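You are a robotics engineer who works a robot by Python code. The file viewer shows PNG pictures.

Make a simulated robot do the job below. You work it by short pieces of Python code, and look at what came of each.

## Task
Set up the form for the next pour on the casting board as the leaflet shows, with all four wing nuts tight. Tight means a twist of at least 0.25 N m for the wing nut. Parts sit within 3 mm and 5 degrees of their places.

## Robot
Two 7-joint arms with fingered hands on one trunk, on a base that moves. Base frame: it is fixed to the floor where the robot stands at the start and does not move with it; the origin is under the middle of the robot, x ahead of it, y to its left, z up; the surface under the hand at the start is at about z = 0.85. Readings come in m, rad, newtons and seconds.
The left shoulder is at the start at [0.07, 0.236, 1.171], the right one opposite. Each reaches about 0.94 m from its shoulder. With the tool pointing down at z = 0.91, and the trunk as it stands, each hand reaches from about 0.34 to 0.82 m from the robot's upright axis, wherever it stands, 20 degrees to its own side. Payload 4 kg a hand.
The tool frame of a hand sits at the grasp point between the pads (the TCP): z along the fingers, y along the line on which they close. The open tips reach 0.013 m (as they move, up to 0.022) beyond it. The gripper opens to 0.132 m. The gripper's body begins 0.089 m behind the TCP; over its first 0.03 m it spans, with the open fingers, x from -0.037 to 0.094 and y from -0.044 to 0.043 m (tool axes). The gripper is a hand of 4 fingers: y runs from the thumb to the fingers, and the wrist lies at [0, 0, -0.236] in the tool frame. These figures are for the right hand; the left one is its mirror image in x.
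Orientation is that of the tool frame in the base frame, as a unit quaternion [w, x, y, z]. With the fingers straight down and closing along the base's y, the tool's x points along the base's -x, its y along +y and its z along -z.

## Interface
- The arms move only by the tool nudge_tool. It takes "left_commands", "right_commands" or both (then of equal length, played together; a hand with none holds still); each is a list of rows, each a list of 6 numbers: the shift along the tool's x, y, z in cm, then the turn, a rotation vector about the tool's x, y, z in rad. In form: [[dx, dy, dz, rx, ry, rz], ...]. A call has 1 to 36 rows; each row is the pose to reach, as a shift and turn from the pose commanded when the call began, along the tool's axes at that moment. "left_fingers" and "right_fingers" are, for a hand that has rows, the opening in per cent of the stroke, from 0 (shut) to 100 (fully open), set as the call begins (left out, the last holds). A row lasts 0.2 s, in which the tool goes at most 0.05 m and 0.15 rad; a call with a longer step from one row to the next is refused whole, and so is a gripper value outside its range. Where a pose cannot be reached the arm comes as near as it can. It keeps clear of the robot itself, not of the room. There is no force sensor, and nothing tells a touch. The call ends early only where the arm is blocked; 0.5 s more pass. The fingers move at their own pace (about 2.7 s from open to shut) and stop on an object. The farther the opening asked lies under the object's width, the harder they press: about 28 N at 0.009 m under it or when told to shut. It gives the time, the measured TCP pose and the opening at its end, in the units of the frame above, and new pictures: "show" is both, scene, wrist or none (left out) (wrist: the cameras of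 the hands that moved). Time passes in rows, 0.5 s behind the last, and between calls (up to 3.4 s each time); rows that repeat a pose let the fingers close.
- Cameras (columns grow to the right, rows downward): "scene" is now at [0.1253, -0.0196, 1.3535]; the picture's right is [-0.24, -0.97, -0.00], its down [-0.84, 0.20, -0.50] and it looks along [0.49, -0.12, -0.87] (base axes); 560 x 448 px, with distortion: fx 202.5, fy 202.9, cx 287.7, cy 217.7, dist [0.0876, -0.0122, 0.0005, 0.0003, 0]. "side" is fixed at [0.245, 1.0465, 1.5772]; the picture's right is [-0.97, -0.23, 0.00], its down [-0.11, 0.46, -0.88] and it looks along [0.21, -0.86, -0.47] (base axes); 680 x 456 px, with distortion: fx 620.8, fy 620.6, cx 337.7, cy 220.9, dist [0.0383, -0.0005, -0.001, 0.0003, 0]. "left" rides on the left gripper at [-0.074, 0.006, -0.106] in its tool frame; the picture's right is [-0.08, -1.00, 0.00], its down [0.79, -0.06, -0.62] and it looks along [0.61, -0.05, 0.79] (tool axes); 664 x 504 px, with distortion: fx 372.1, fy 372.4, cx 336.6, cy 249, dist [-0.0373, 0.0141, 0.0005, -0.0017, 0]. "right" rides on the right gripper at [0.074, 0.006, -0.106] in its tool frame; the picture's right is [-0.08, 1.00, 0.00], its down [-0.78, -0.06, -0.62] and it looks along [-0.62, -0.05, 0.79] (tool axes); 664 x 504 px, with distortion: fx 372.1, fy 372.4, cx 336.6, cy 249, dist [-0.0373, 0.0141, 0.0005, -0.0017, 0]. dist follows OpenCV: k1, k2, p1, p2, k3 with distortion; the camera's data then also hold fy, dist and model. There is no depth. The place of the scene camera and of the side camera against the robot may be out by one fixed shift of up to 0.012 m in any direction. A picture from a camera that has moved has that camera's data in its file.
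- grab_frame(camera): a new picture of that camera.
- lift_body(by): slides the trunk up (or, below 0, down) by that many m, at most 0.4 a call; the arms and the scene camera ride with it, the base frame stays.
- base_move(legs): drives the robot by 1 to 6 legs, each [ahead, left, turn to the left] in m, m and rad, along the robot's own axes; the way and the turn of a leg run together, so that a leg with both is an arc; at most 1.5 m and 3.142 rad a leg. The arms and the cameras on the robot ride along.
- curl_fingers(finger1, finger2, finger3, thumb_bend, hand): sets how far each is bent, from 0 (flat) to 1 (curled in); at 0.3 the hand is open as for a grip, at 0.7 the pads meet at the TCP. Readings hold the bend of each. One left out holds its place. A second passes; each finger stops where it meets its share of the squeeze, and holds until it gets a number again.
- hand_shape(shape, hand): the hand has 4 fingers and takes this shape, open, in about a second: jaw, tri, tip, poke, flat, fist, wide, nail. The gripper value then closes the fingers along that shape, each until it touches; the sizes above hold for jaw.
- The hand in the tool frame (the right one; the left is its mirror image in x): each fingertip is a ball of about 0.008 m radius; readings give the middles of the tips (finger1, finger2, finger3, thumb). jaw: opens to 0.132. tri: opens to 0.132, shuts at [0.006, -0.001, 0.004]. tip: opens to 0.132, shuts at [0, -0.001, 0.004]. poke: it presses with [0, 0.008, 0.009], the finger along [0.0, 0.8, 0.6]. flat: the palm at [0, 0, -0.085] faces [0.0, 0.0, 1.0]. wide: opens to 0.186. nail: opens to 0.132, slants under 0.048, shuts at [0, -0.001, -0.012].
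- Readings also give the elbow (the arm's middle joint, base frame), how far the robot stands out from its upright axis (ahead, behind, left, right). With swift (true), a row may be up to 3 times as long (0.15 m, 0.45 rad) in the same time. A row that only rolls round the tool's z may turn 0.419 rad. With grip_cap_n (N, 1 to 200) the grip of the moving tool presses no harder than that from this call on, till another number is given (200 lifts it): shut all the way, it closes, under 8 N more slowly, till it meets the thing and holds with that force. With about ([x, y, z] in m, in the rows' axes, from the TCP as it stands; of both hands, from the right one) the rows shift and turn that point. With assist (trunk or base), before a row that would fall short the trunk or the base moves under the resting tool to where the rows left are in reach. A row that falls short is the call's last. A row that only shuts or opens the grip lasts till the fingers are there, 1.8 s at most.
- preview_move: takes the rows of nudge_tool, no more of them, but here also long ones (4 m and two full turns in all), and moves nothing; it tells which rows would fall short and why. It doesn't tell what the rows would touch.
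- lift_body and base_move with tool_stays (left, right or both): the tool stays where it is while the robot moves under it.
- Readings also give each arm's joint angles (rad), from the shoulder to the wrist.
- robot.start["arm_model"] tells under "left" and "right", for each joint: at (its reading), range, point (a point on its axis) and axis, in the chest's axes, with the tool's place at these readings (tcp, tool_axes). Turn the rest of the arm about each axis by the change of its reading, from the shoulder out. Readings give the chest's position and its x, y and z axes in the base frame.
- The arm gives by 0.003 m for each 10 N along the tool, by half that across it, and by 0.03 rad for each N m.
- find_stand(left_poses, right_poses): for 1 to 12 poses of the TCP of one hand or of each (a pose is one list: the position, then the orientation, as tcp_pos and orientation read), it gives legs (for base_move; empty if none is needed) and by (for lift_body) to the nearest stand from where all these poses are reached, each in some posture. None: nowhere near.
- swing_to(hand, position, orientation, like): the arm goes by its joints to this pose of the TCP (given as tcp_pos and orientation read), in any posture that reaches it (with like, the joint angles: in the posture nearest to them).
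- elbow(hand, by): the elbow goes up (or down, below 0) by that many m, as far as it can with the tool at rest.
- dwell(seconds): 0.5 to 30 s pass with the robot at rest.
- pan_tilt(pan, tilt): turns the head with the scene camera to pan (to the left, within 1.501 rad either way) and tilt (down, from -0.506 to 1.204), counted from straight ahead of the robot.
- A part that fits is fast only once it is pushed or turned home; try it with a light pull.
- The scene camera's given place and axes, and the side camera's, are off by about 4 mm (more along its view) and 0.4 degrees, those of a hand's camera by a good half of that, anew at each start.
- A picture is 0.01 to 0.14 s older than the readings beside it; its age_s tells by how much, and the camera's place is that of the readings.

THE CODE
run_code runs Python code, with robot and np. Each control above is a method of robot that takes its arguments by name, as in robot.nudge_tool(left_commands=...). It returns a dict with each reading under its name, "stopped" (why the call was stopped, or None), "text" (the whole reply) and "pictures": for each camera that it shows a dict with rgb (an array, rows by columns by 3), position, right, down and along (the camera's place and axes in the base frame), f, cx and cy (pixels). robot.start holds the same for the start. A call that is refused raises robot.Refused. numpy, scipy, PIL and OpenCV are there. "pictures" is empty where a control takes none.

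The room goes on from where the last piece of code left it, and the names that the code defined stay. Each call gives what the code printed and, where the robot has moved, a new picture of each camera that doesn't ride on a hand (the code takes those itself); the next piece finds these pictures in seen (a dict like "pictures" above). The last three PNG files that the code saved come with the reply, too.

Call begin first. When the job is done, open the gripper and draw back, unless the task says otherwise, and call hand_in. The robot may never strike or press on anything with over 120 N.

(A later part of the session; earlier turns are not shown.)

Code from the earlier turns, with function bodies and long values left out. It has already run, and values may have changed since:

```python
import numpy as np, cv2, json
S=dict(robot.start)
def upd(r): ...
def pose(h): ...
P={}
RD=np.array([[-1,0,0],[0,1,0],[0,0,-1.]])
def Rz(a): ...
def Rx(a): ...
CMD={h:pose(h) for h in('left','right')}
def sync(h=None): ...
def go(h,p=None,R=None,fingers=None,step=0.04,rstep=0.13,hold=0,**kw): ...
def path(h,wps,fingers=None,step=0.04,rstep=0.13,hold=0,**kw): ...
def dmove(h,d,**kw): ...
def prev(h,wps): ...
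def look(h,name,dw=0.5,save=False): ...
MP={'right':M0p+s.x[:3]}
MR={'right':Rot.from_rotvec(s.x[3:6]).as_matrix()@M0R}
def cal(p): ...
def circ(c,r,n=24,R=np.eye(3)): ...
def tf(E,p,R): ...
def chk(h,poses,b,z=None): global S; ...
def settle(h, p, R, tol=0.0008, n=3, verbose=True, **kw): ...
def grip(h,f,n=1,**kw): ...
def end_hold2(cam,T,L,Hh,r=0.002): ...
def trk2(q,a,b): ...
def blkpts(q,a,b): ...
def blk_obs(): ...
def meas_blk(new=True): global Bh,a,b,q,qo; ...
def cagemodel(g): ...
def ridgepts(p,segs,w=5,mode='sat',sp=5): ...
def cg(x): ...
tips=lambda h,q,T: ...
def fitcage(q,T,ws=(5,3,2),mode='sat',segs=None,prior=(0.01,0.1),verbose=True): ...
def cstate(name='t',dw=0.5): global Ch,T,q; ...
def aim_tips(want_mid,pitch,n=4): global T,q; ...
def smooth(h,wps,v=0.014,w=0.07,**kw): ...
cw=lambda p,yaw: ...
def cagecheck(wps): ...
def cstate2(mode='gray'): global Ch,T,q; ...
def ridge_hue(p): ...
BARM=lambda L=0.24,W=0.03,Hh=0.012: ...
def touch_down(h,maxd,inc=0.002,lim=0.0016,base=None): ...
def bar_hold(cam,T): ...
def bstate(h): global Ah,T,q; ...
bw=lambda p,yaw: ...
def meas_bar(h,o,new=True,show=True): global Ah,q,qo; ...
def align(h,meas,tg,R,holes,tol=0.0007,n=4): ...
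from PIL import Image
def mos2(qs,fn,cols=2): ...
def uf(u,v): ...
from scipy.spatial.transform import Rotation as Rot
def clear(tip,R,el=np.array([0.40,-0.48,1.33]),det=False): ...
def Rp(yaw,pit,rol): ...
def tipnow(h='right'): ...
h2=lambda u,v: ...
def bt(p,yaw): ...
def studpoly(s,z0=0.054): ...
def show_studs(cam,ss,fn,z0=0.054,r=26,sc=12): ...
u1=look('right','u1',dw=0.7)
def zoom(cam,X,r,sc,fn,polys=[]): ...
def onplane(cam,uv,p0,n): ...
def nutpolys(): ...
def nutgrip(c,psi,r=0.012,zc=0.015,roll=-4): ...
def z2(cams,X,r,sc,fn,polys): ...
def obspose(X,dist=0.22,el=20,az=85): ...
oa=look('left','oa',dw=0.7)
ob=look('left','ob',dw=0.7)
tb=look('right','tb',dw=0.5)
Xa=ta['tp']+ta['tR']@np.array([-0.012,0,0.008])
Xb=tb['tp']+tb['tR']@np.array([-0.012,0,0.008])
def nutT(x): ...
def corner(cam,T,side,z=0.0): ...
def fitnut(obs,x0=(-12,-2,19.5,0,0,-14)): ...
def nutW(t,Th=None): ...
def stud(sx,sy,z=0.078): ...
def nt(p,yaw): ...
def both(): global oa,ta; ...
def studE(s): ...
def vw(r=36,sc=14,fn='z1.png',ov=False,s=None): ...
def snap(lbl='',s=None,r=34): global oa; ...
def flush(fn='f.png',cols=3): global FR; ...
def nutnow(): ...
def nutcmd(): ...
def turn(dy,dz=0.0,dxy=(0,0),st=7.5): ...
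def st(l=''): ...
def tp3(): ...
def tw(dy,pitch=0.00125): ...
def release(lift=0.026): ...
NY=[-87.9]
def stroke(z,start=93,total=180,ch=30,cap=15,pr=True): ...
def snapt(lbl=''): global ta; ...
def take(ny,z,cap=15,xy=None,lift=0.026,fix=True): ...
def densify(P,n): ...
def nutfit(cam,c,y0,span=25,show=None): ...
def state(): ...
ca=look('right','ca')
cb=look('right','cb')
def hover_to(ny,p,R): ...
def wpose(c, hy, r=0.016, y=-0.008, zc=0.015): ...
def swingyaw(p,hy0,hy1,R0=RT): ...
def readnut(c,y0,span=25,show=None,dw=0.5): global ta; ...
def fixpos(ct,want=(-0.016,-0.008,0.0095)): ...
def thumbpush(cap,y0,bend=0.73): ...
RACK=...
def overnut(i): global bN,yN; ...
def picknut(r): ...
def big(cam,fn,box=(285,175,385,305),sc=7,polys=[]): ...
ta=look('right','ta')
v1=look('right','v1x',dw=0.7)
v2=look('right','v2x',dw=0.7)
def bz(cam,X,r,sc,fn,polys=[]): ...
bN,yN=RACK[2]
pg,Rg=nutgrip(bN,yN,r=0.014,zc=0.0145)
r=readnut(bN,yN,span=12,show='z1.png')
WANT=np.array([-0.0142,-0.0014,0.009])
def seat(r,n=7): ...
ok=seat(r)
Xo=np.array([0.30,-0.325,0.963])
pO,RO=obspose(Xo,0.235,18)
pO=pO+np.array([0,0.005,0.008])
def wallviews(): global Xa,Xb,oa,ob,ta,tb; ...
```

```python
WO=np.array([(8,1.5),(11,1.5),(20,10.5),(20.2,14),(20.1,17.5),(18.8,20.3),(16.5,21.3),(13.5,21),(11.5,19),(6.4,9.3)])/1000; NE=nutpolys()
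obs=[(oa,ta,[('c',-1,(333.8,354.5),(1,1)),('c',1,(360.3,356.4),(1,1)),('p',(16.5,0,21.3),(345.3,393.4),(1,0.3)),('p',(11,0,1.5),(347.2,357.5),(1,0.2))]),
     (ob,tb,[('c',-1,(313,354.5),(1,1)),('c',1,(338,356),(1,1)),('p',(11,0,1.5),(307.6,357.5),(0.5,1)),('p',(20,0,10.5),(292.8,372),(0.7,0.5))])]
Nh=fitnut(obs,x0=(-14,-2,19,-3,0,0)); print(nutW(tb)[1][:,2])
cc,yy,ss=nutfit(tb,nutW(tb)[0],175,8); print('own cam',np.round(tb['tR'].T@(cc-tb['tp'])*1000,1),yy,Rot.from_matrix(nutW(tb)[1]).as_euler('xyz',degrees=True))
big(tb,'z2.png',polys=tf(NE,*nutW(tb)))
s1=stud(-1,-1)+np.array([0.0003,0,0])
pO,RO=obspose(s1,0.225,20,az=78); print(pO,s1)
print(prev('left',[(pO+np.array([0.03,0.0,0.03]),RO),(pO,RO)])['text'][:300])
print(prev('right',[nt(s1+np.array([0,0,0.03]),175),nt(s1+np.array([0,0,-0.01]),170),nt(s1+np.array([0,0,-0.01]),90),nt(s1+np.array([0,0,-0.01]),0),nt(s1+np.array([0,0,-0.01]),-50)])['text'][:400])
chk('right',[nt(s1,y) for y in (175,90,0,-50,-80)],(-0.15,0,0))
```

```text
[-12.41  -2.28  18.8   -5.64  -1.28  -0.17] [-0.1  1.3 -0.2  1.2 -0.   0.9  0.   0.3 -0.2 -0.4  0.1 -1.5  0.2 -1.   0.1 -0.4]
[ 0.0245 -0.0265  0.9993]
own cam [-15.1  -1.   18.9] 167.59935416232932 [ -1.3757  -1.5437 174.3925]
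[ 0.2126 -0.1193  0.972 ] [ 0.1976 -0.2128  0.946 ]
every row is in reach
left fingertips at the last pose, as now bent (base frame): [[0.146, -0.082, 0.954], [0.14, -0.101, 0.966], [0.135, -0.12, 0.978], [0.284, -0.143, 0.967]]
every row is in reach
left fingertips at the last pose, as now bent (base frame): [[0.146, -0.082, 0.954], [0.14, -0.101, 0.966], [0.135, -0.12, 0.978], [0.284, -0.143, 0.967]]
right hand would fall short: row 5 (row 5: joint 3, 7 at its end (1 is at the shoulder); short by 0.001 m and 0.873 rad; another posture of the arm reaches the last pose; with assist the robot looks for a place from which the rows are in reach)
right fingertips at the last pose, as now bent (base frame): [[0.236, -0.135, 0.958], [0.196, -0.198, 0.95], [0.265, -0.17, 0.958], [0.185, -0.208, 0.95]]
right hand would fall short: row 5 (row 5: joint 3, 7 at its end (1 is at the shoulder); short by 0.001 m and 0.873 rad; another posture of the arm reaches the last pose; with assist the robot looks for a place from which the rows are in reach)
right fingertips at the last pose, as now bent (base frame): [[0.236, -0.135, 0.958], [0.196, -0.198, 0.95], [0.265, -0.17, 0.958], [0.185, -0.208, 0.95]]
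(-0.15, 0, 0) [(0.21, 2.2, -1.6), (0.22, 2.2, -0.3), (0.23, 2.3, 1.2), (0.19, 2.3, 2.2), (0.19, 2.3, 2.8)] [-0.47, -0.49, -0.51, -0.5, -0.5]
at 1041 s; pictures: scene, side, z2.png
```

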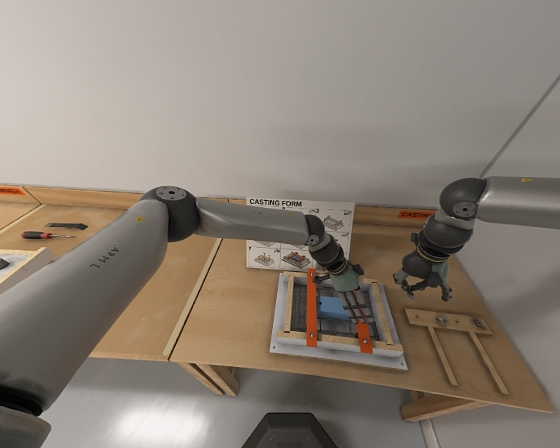

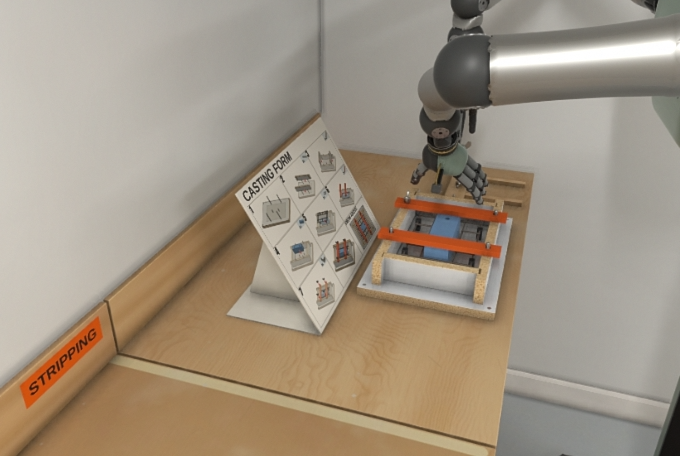

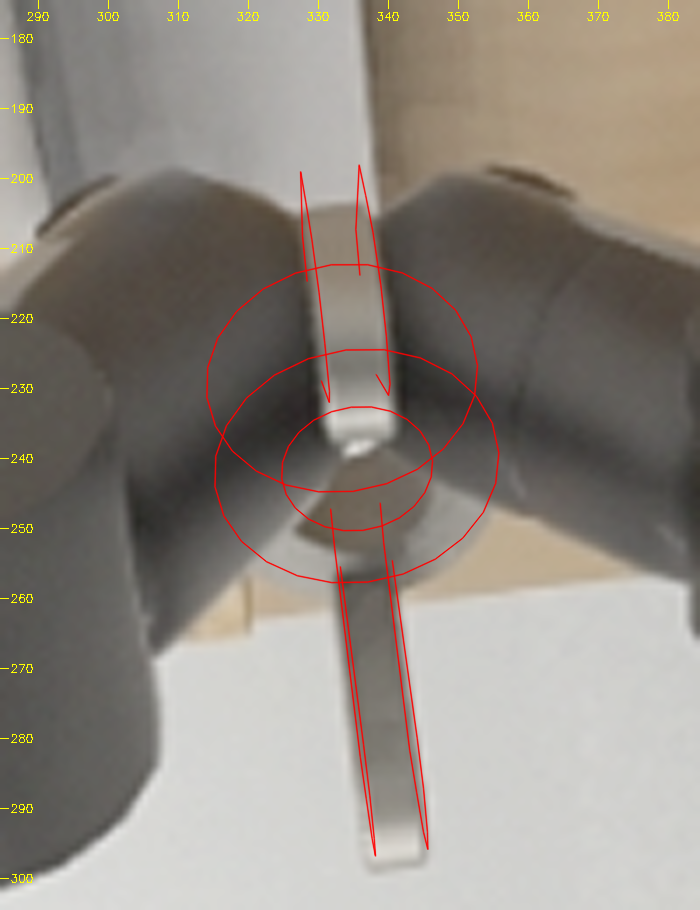

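```python
Nh=nutT(np.array([-14.0,-2.2,18.8,-5.0,-0.7,0]))
path('left',[(pO+np.array([0.03,0.0,0.03]),RO),(pO,RO)])
smooth('right',[nt(s1+np.array([0.02,-0.04,0.05]),175),nt(s1+np.array([0,0,0.014]),175)],v=0.02)
settle('right',*nt(s1+np.array([0,0,0.012]),175))
both(); OREF=oa
def studE(s): return [circ(s-np.array([0,0,0.002]),0.003),circ(s-np.array([0,0,0.003]),0.004),circ(s-np.array([0,0,0.012]),0.004)]
def hovershow():
    print(np.round((nutW(ta)[0]-s1)*1000,1),S['right_joint angles'])
    zoom(oa,s1+np.array([0,0,0.006]),40,12,'z1.png',tf(NE,*nutW(ta))+studE(s1)); big(ta,'z2.png',box=(295,165,375,265),sc=9,polys=tf(NE,*nutW(ta))+studE(s1))
hovershow()
```

```text
left at [0.2157, -0.1217, 0.9708] err [ 3.1 -2.4 -1.2] [ 0.13 -0.19 -0.03] w 0.1321 t 1042.9
right at [0.2119, -0.2155, 0.9788] err [ 0.7 -1.  -0.3] [-0.24  0.02 -0.39] w 0.0 t 1045.8
 settle [-1.  -0.3 -1.4] [0.28 0.02 0.42]
 settle [-1.6  1.  -1. ] [ 0.2  -0.06 -0.13]
 settle [ 0.5 -0.7  0.3] [-0.29 -0.11 -0.16]
 settle [ 0.9 -1.  -0.3] [ 0.17 -0.27 -0.1 ]
[-0.8  0.2 12. ] [1.656, 0.689, -2.161, 2.248, -1.194, -0.283, -1.553]
at 1050 s; pictures: scene, side, z1.png, z2.png
```

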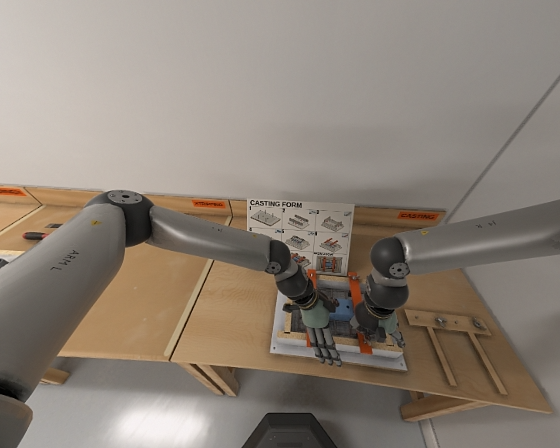

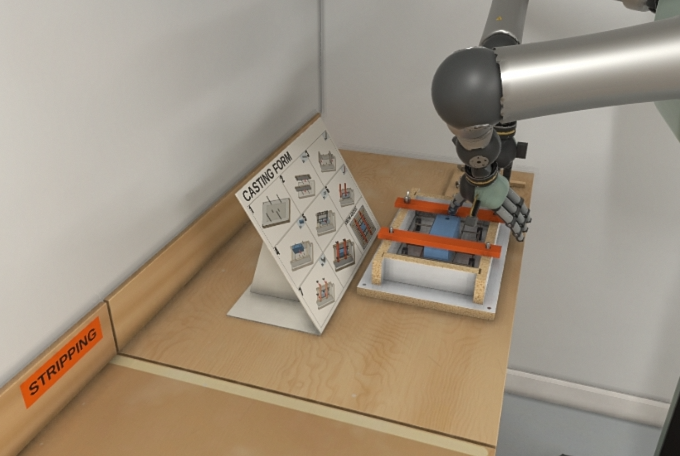

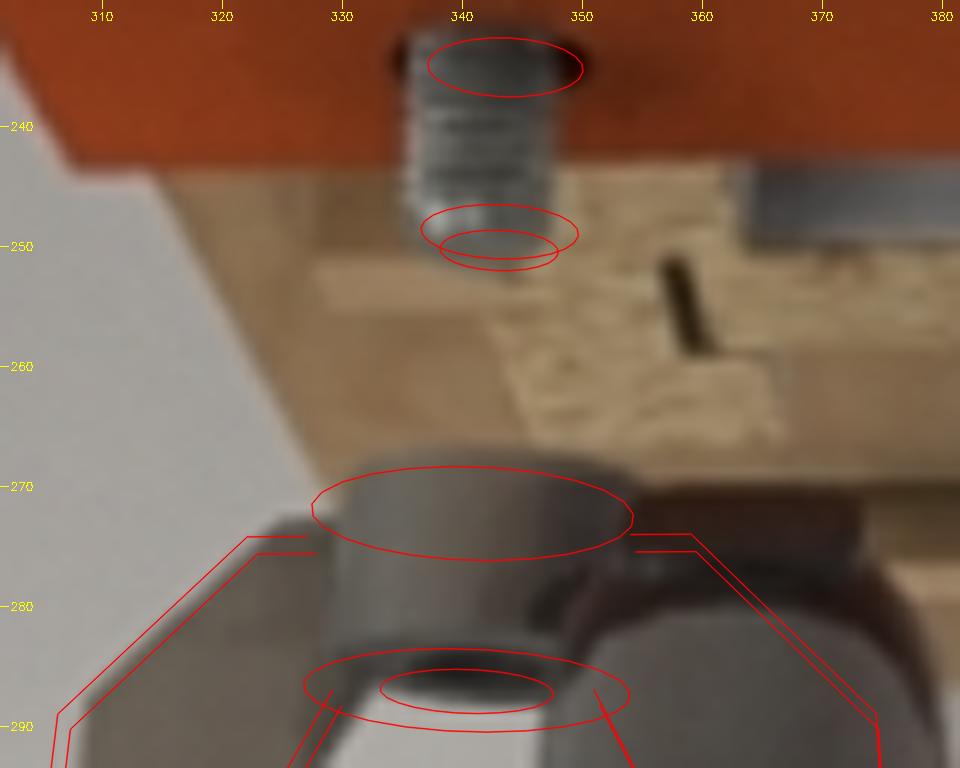

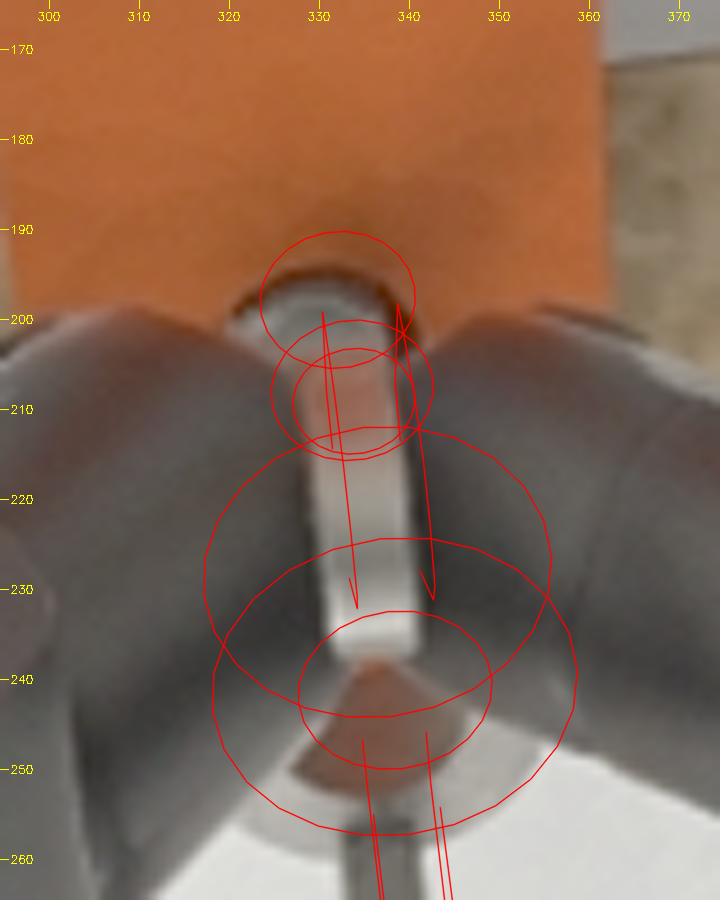

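```python
for t in (ta,tb,v1,v2,ca,cb,u1,oa,ob):
    R=t['tR']; print(np.round(R.T@(np.array(t['position'])-t['tp'])*1000,2),np.round(R.T@np.array(t['along']),4),np.round(R.T@np.array(t['right']),4))
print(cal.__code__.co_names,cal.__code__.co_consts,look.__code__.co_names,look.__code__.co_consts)
print(MP,MR)
print({k:v for k,v in P['ta'].items() if k!='rgb'})
```

```text
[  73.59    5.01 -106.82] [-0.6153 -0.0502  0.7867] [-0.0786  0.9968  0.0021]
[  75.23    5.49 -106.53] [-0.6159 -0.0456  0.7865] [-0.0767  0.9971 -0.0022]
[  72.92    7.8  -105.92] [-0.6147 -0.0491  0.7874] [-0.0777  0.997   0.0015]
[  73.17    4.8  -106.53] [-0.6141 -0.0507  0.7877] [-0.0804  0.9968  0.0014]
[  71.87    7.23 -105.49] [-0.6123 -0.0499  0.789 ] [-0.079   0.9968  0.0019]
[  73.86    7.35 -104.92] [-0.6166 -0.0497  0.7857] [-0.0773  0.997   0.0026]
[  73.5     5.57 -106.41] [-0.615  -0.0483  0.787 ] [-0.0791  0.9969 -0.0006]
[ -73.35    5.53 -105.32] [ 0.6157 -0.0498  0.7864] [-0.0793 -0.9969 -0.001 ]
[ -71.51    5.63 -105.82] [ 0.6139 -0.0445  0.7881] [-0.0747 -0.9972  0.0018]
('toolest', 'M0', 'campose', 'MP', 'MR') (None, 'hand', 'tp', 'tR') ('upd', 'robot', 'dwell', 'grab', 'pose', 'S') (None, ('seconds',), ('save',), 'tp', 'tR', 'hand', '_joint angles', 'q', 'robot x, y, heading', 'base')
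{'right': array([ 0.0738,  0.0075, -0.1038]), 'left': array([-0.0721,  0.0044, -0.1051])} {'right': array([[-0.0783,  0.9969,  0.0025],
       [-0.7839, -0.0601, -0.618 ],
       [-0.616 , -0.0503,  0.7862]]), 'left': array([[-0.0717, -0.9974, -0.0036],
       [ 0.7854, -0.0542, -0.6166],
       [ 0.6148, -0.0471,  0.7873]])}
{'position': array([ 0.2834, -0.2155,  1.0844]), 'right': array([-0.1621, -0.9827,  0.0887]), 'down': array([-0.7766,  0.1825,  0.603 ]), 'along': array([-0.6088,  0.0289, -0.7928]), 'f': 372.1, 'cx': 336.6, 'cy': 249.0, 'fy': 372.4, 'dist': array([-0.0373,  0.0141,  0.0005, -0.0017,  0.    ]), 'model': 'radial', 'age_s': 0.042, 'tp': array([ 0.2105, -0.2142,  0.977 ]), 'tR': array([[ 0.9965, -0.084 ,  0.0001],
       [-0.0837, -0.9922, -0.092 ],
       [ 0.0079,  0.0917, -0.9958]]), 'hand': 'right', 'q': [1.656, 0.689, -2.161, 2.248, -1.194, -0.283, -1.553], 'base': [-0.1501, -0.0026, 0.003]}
at 1050 s; pictures: none, as the robot has not moved
```

```python
_look=look
def lookc(h,name,dw=0.5): return cal(_look(h,name,dw=dw))
for t in (ta,tb):
    t=cal(t); R=t['tR']; print(np.round(R.T@(np.array(t['position'])-t['tp'])*1000,2))
def both():
    global oa,ta
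    oa=lookc('left','oa',dw=0.6); ta=lookc('right','ta',dw=0.5)
def readnut(c,y0,span=25,show=None,dw=0.5):
    global ta
    ta=lookc('right','ta',dw=dw)
    cc,y,s=nutfit(ta,c,y0,span,show)
    ct=ta['tR'].T@(cc+np.array([0,0,0.009])-ta['tp'])
    return cc,y,s,ct
obs=[(cal(o),cal(t),L) for o,t,L in obs]
Nh=fitnut(obs,x0=(-14,-2,19,-3,0,0))
both(); hovershow()
```

```text
[  73.76    7.49 -103.78]
[  73.76    7.49 -103.78]
[-12.23  -2.39  18.68  -5.99   0.17  -0.11] [-0.1  0.2  0.   0.1 -0.   0.4  0.1 -0.  -0.2  0.3  0.2 -0.3  0.2 -0.4 -0.1 -0.2]
[ 0.7  0.9 12.5] [1.656, 0.689, -2.161, 2.248, -1.194, -0.283, -1.553]
at 1051 s; pictures: scene, side, z1.png, z2.png
```

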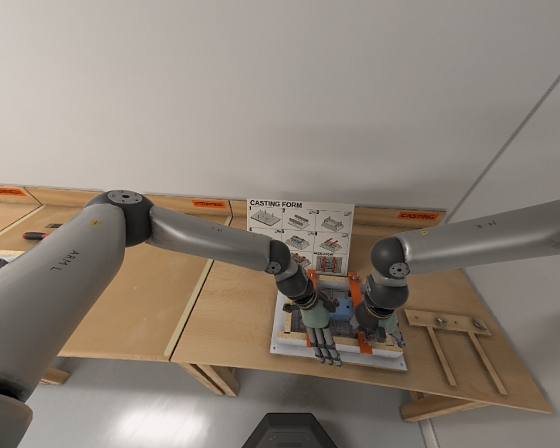

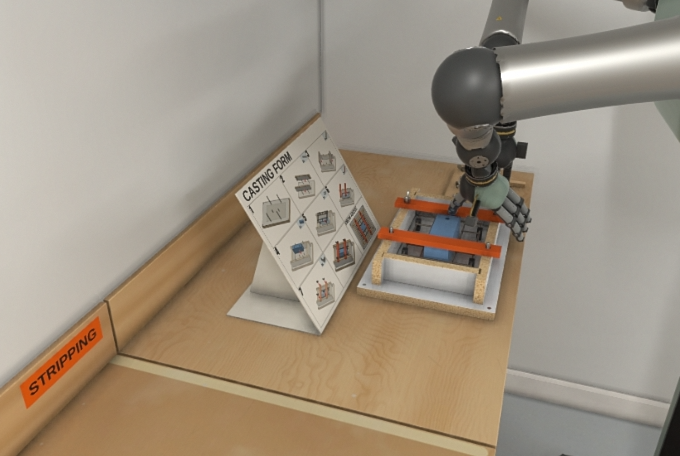

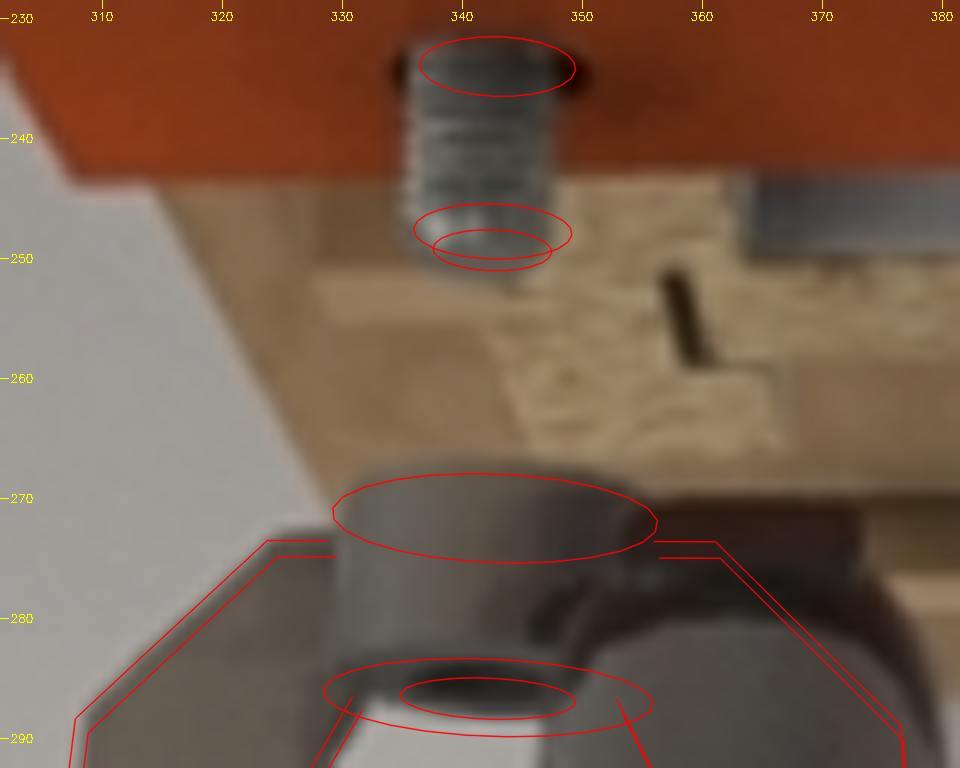

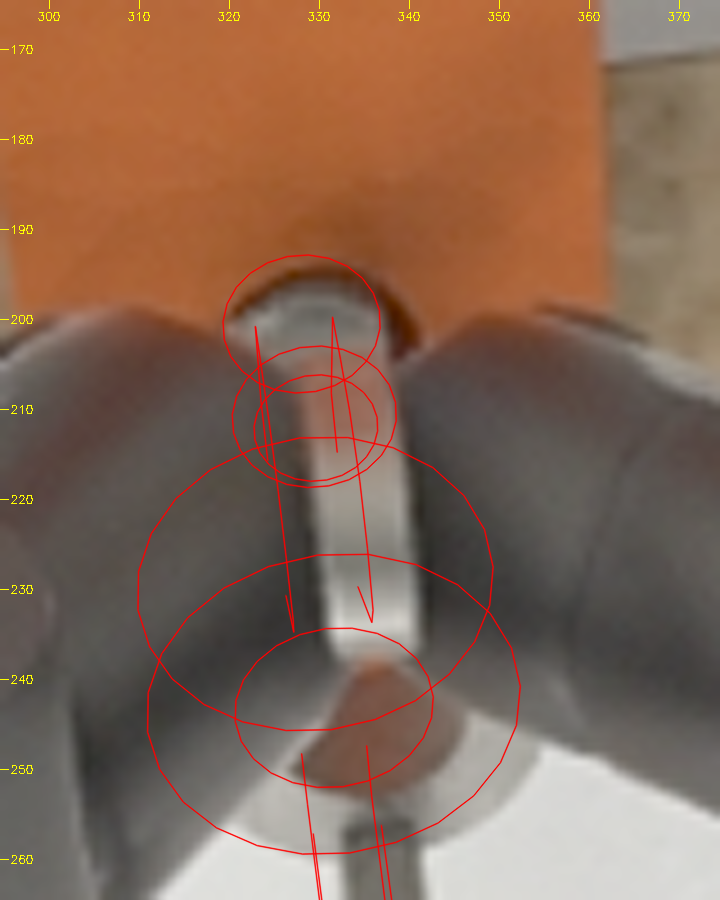

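```python
Nh=nutT(np.array([-12.6,-1.0,18.9,-5.5,0.0,0]))
dmove('right',[-0.0014,0.0,-0.0105],step=0.003,verbose=False)
both(); hovershow()
```

```text
[-0.9  0.5  1. ] [1.627, 0.677, -2.168, 2.231, -1.178, -0.309, -1.559]
at 1054 s; pictures: scene, side, z1.png, z2.png
```

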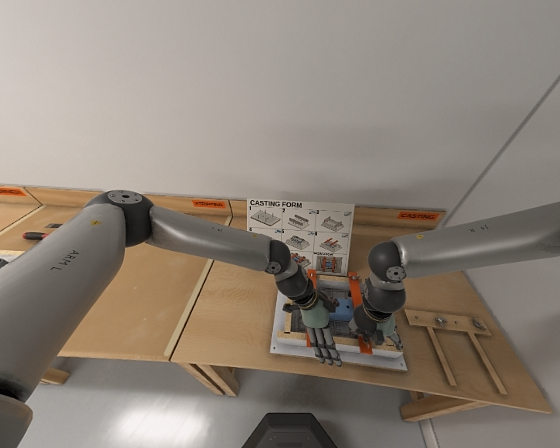

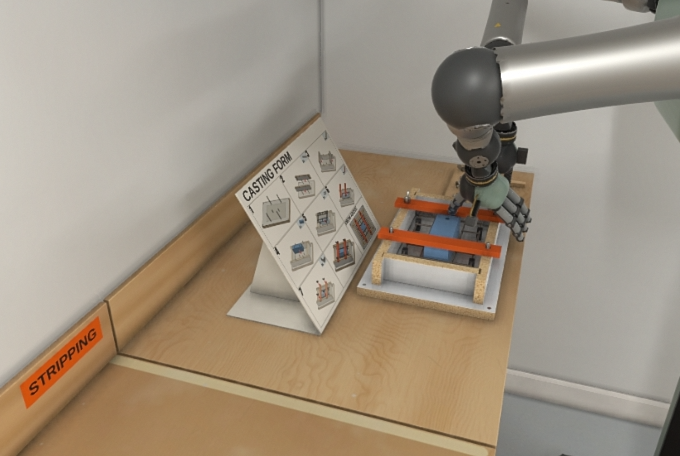

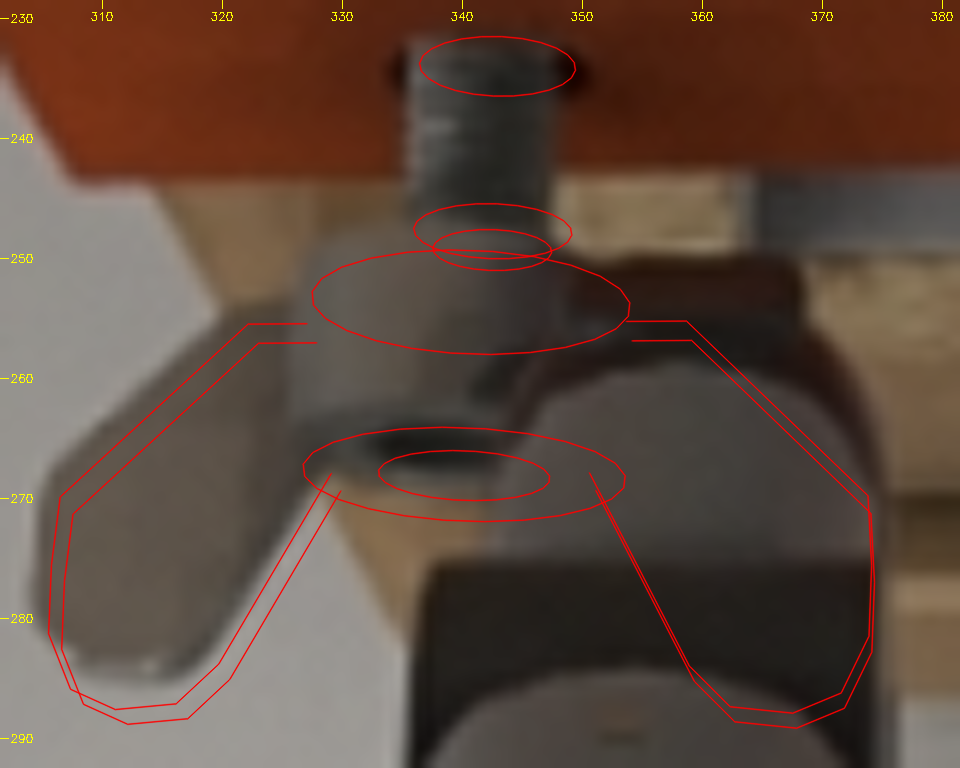

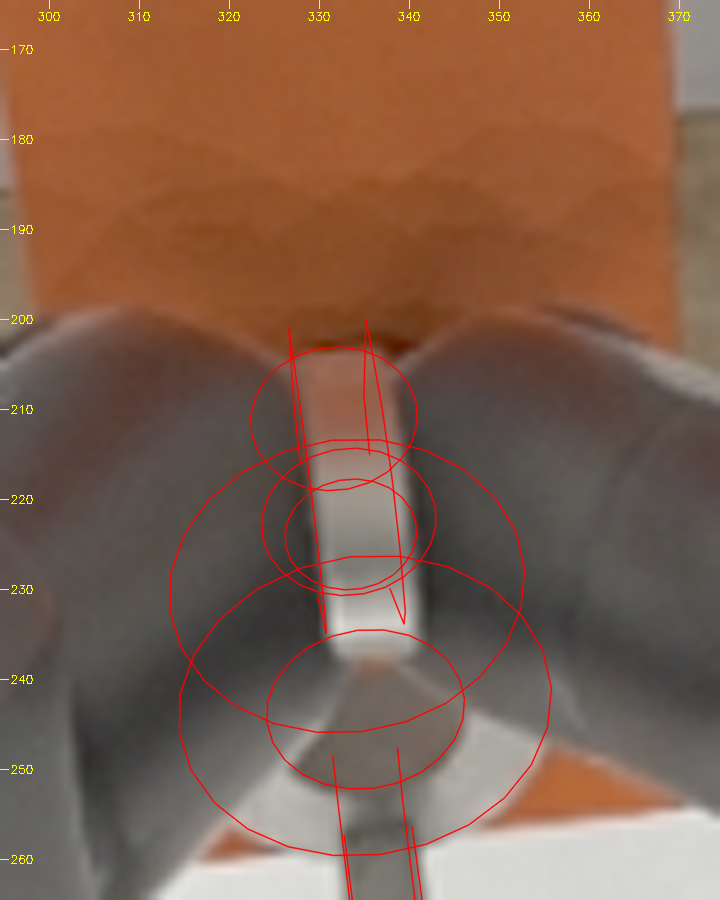

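```python
OREF=oa
dmove('right',[0.0008,-0.0009,0.0003],verbose=False); snap('c'); st('c')
for i in range(2):
    dmove('right',[0,0,-0.0012],verbose=False); snap(str(i)); st(i)
flush(); both(); big(ta,'z2.png',box=(295,165,375,265),sc=6,polys=tf(NE,*nutW(ta))+studE(s1))
```

```text
c [ 0.4 -1.8  0.4] [-0.9 -2.1  2.1] [[-0.3, 6.4, 4.6], [-22.8, 78.4, 2.9], [0.9, -8.7, 2.7]] -1.567 None
0 [ 0.3 -1.8  0.4] [-0.9 -2.1  0.9] [[-0.3, 6.4, 4.6], [-22.8, 78.4, 2.9], [0.9, -8.7, 2.7]] -1.567 None
1 [ 1.  -0.3 -0.6] [-0.9 -2.1 -0.3] [[-0.3, 6.4, 4.6], [-22.8, 78.4, 2.9], [0.9, -8.7, 2.7]] -1.569 None
at 1058 s; pictures: scene, side, f.png, z2.png
```

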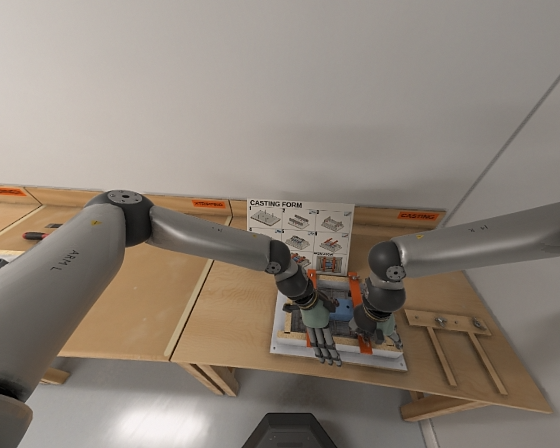

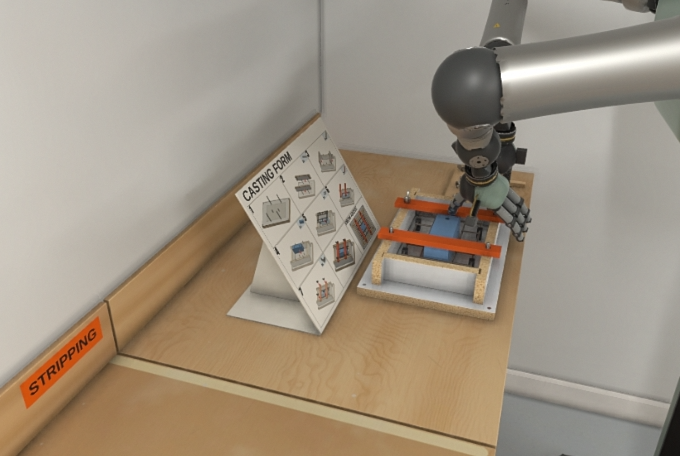

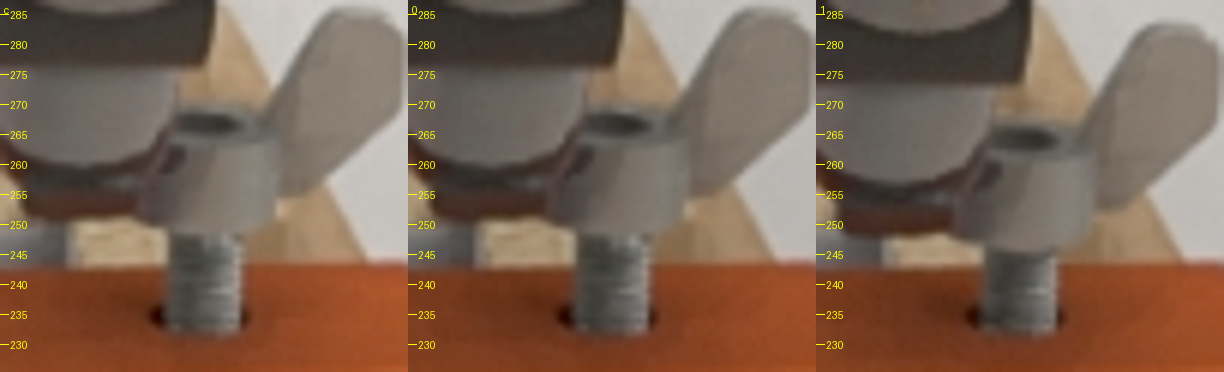

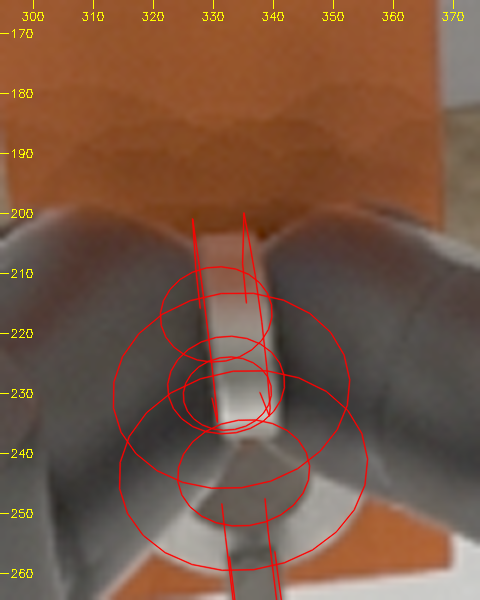

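```python
for i in range(3):
    dmove('right',[0.0001,0,-0.0012],verbose=False); snap(str(i)); st(i)
flush()
```

```text
0 [-0.2 -2.  -0.9] [-0.8 -2.1 -1.5] [[-0.3, 6.4, 4.6], [-22.8, 78.4, 2.9], [0.9, -8.7, 2.7]] -1.573 None
1 [ 0.2 -0.5 -2.9] [-0.7 -2.1 -2.7] [[-0.3, 6.4, 4.6], [-22.8, 78.4, 2.9], [0.9, -8.7, 2.7]] -1.574 None
2 [-0.1 -1.2 -4.7] [-0.6 -2.1 -3.9] [[-0.3, 6.4, 4.6], [-22.8, 78.4, 2.9], [0.9, -8.7, 2.7]] -1.578 None
at 1061 s; pictures: scene, side, f.png
```

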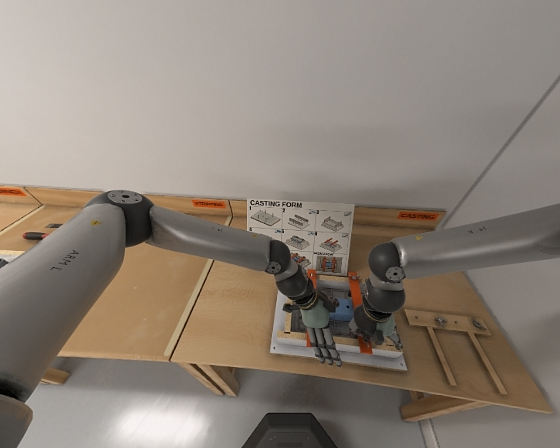

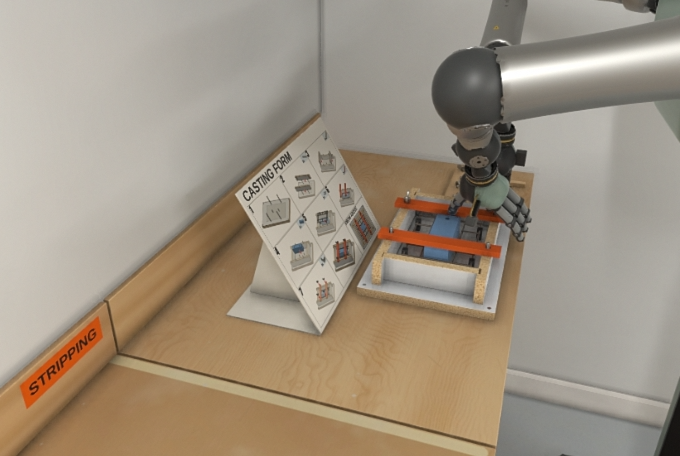

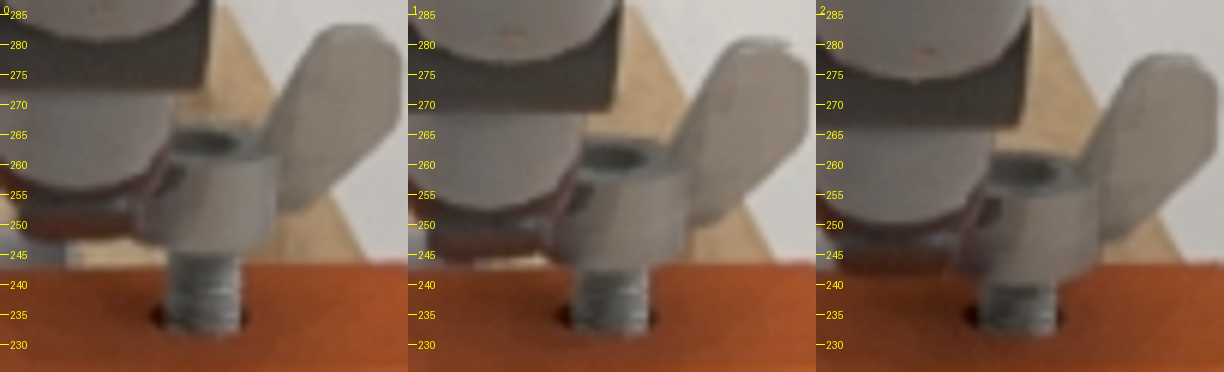

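```python
turn(-45,-0.001); snap('t0'); st(0)
turn(-45,-0.001); snap('t1'); st(1)
release(); snap('up'); flush()
r=readnut(np.r_[s1[:2],0.9385],85,show='z2.png'); print(r)
```

```text
0 [ 0.5 -0.8 -7. ] [-0.6 -2.1 -4.9] [[-0.3, 6.4, 4.6], [-22.8, 78.4, 2.9], [-0.1, -9.0, 2.9]] -0.855 None
1 [ 0.7 -0.4 -7.5] [-0.6 -2.1 -5.9] [[-0.3, 6.4, 4.6], [-22.8, 78.4, 2.9], [-0.1, -9.0, 2.9]] -0.169 None
(array([ 0.1965, -0.2114,  0.9385]), np.float64(95.0236884219551), np.float64(4.895447636000415), array([-0.015 , -0.0001,  0.0364]))
at 1069 s; pictures: scene, side, f.png, z2.png
```

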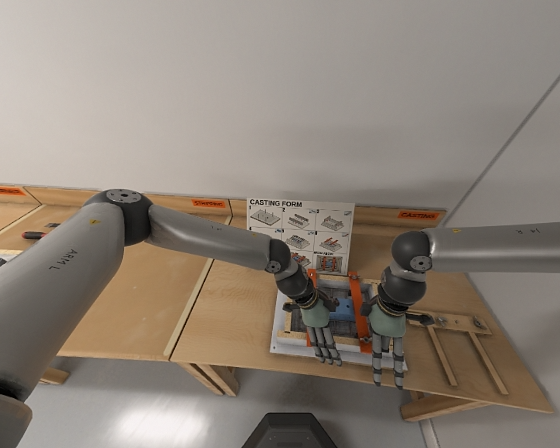

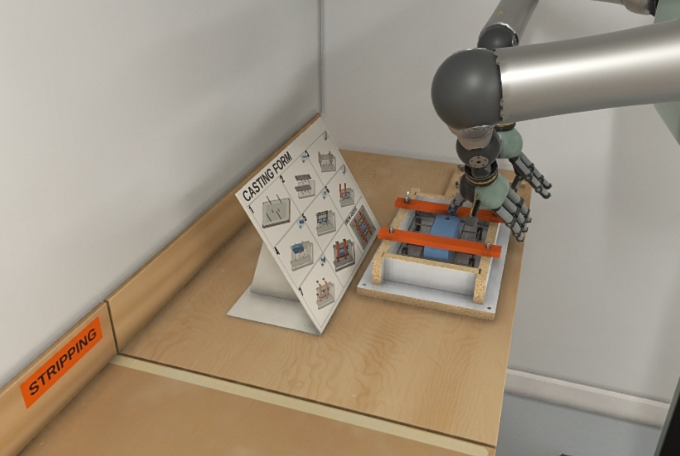

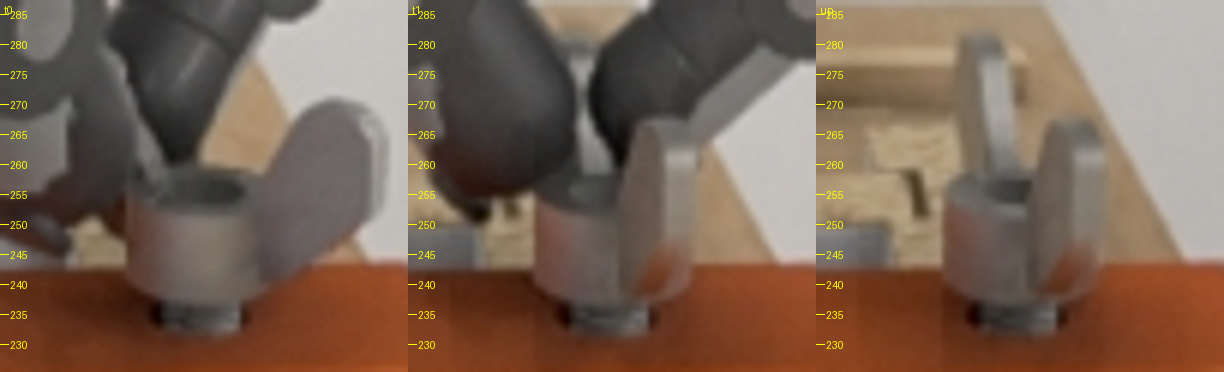

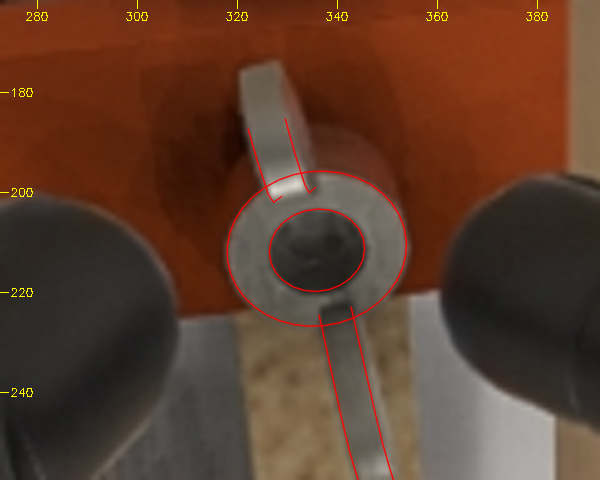

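```python
upd(robot.hand_shape(shape='jaw',hand='right'))
upd(robot.nudge_tool(right_commands=[[0]*6]*2,right_fingers=14,grip_cap_n=15))
print(S['right_fingertips'])
Nh=nutT(np.array([-12.3,-1.2,19.0,-4.0,0.0,-13]))
ZBAR=0.934
def hoverto(ny,c,lift=0.026):
    cy=NY[0]; n=int(np.ceil(abs(ny-cy)/8))+1
    p0=nutcmd()[0]; p1=np.array(c)+np.array([0,0,lift])+OFF
    path('right',[nt(p0+(p1-p0)*k/n,cy+(ny-cy)*k/n) for k in range(1,n+1)],rstep=0.149,verbose=False); NY[0]=ny
def rundown(c,ny,lo,nmax,ch=45,cap=15):
    """c: nut bottom centre (mutated in z), ny: present nut yaw"""
    global OFF
    for j in range(nmax):
        st_=ny+180*np.floor((lo+215-ny)/180)
        hoverto(st_,c)
        dmove('right',[0,0,-0.025],step=0.007,verbose=False)
        cc,y,sc_,ct=readnut(c,st_,span=14)
        e=ct-(Nh[0]+Nh[1]@np.array([0,0,0.009])); d=pose('right')[1]@e
        if np.abs(e).max()>0.001: dmove('right',0.8*d,verbose=False); OFF=OFF+0.5*(d+np.array([0,0,0.001]))
        upd(robot.nudge_tool(right_commands=[[0]*6]*2,right_fingers=0,grip_cap_n=cap))
        log=[tp3()]; hit=False
        while NY[0]>lo+1:
            tw(-min(ch,NY[0]-lo)); t=tp3(); log.append(t)
            if t[1]-t[0]>-3.0 or S['stopped']: hit=True; break
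        turned=st_-NY[0]; c[2]-=0.00125*turned/360
        release()
        cc,y2,sc2,ct2=readnut(c,NY[0],span=25); ny=y2
        print('stroke %d start %.0f (seen %.0f) e %s -> hand %.0f nut %.0f sc %.1f z %.4f'%(j,st_,y,np.round(e*1000,1),NY[0],y2,sc2,c[2]),[round(t[1]-t[0],1) for t in log],S['stopped'] or '')
        if hit: return ny,True
    return ny,False
OFF=nutcmd()[0]-nutnow()[0]; print(OFF)
NY[0]=Rot.from_matrix(nutcmd()[1]).as_euler('xyz',degrees=True)[2]; print(NY)
cN=np.array([0.1968,-0.2122,ZBAR+0.0048])
ny,hit=rundown(cN,95,-45,3); snap('s'); flush()
```

```text
[[0.023, 0.0166, 0.0052], [0.0003, 0.0172, 0.0046], [-0.0228, 0.0161, 0.005], [-0.0001, -0.0206, 0.0035]]
[-0.0009 -0.0008  0.0007]
[np.float64(72.12990752752232)]
stroke 0 start 95 (seen 95) e [0.3 0.8 0.2] -> hand -45 nut -45 sc 4.2 z 0.9383 [-5.6, -5.6, -3.8, -5.0, -5.0] 
stroke 1 start 135 (seen 136) e [-0.8  1.1  0. ] -> hand -45 nut -44 sc 4.2 z 0.9377 [-4.1, -5.0, -5.0, -4.7, -4.6] 
stroke 2 start 136 (seen 136) e [-0.5 -0.4 -0.5] -> hand 1 nut 5 sc 4.6 z 0.9372 [-4.0, -4.0, -4.0, -2.5]
at 1123 s; pictures: scene, side, f.png
```

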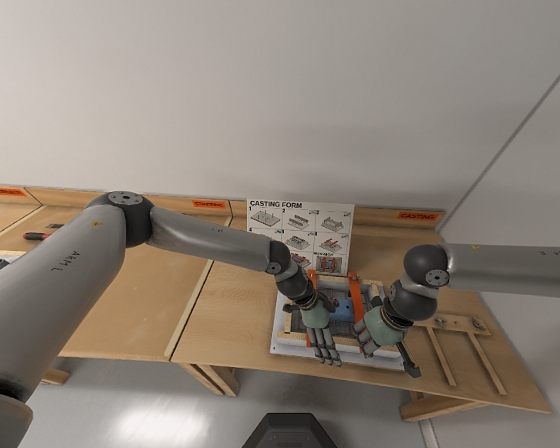

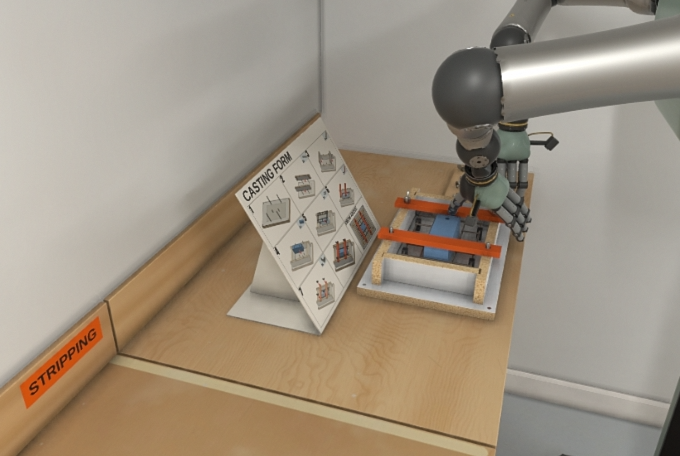

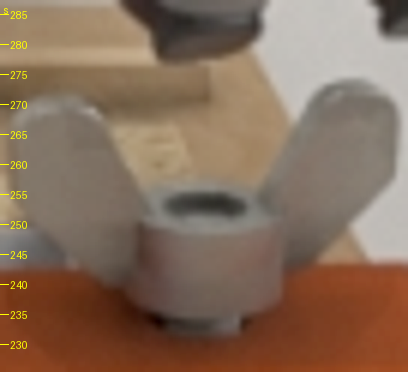

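```python
def rundown(c,ny,lo,nmax,ch=45,cap=15,hi=250,thr=-1.2):
    global OFF
    for j in range(nmax):
        st_=ny+180*np.floor((lo+hi-ny)/180)
        hoverto(st_,c)
        dmove('right',[0,0,-0.025],step=0.007,verbose=False)
        cc,y,sc_,ct=readnut(c,st_,span=14)
        e=ct-(Nh[0]+Nh[1]@np.array([0,0,0.009])); d=pose('right')[1]@e
        if np.abs(e).max()>0.001: dmove('right',0.8*d,verbose=False); OFF=OFF+0.5*(d+np.array([0,0,0.001]))
        upd(robot.nudge_tool(right_commands=[[0]*6]*2,right_fingers=0,grip_cap_n=cap))
        log=[tp3()]; hit=False
        while NY[0]>lo+1:
            tw(-min(ch,NY[0]-lo)); t=tp3(); log.append(t)
            if t[1]-t[0]>thr or S['stopped']: hit=True; break
        turned=st_-NY[0]; c[2]-=0.00125*turned/360
        release()
        cc,y2,sc2,ct2=readnut(c,NY[0],span=25); ny=y2
        print('stroke %d start %.0f (seen %.0f) e %s -> hand %.0f nut %.0f sc %.1f z %.4f'%(j,st_,y,np.round(e*1000,1),NY[0],y2,sc2,c[2]),[round(t[1]-t[0],1) for t in log],S['stopped'] or '')
        if hit: return ny,True
    return ny,False
ny,hit=rundown(cN,ny,-45,3); snap('s')
if not hit: ny,hit=rundown(cN,ny,-45,3,ch=30); snap('s2')
flush(); print(ny,hit)
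```

```text
stroke 0 start 185 (seen 185) e [ 0.4  0.4 -0.2] -> hand -45 nut -44 sc 4.2 z 0.9364 [-2.9, -3.2, -2.4, -3.2, -4.0, -3.5, -3.5] 
stroke 1 start 136 (seen 136) e [-0.4  0.9  1.5] -> hand -45 nut -43 sc 4.2 z 0.9358 [-4.1, -4.5, -4.5, -4.5, -4.0, -4.0] 
stroke 2 start 137 (seen 138) e [ 1.7 -0.6 -1.2] -> hand -45 nut -44 sc 4.3 z 0.9352 [-3.4, -4.2, -4.2, -4.6, -4.6, -4.6] 
stroke 0 start 136 (seen 136) e [-0.5 -0.   0.8] -> hand -45 nut -43 sc 3.8 z 0.9345 [-3.4, -3.9, -3.9, -3.9, -3.9, -3.4, -3.0, -3.0] 
stroke 1 start 137 (seen 137) e [-1.4 -1.4  1.8] -> hand -45 nut -41 sc 4.1 z 0.9339 [-5.5, -5.5, -5.5, -4.9, -4.9, -2.9, -2.9, -3.0] 
stroke 2 start 139 (seen 139) e [-0.   0.8  0.9] -> hand 19 nut 41 sc 3.9 z 0.9335 [-4.0, -3.7, -2.1, -1.4, 1.0] 
40.882140859255216 True
at 1243 s; pictures: scene, side, f.png
```

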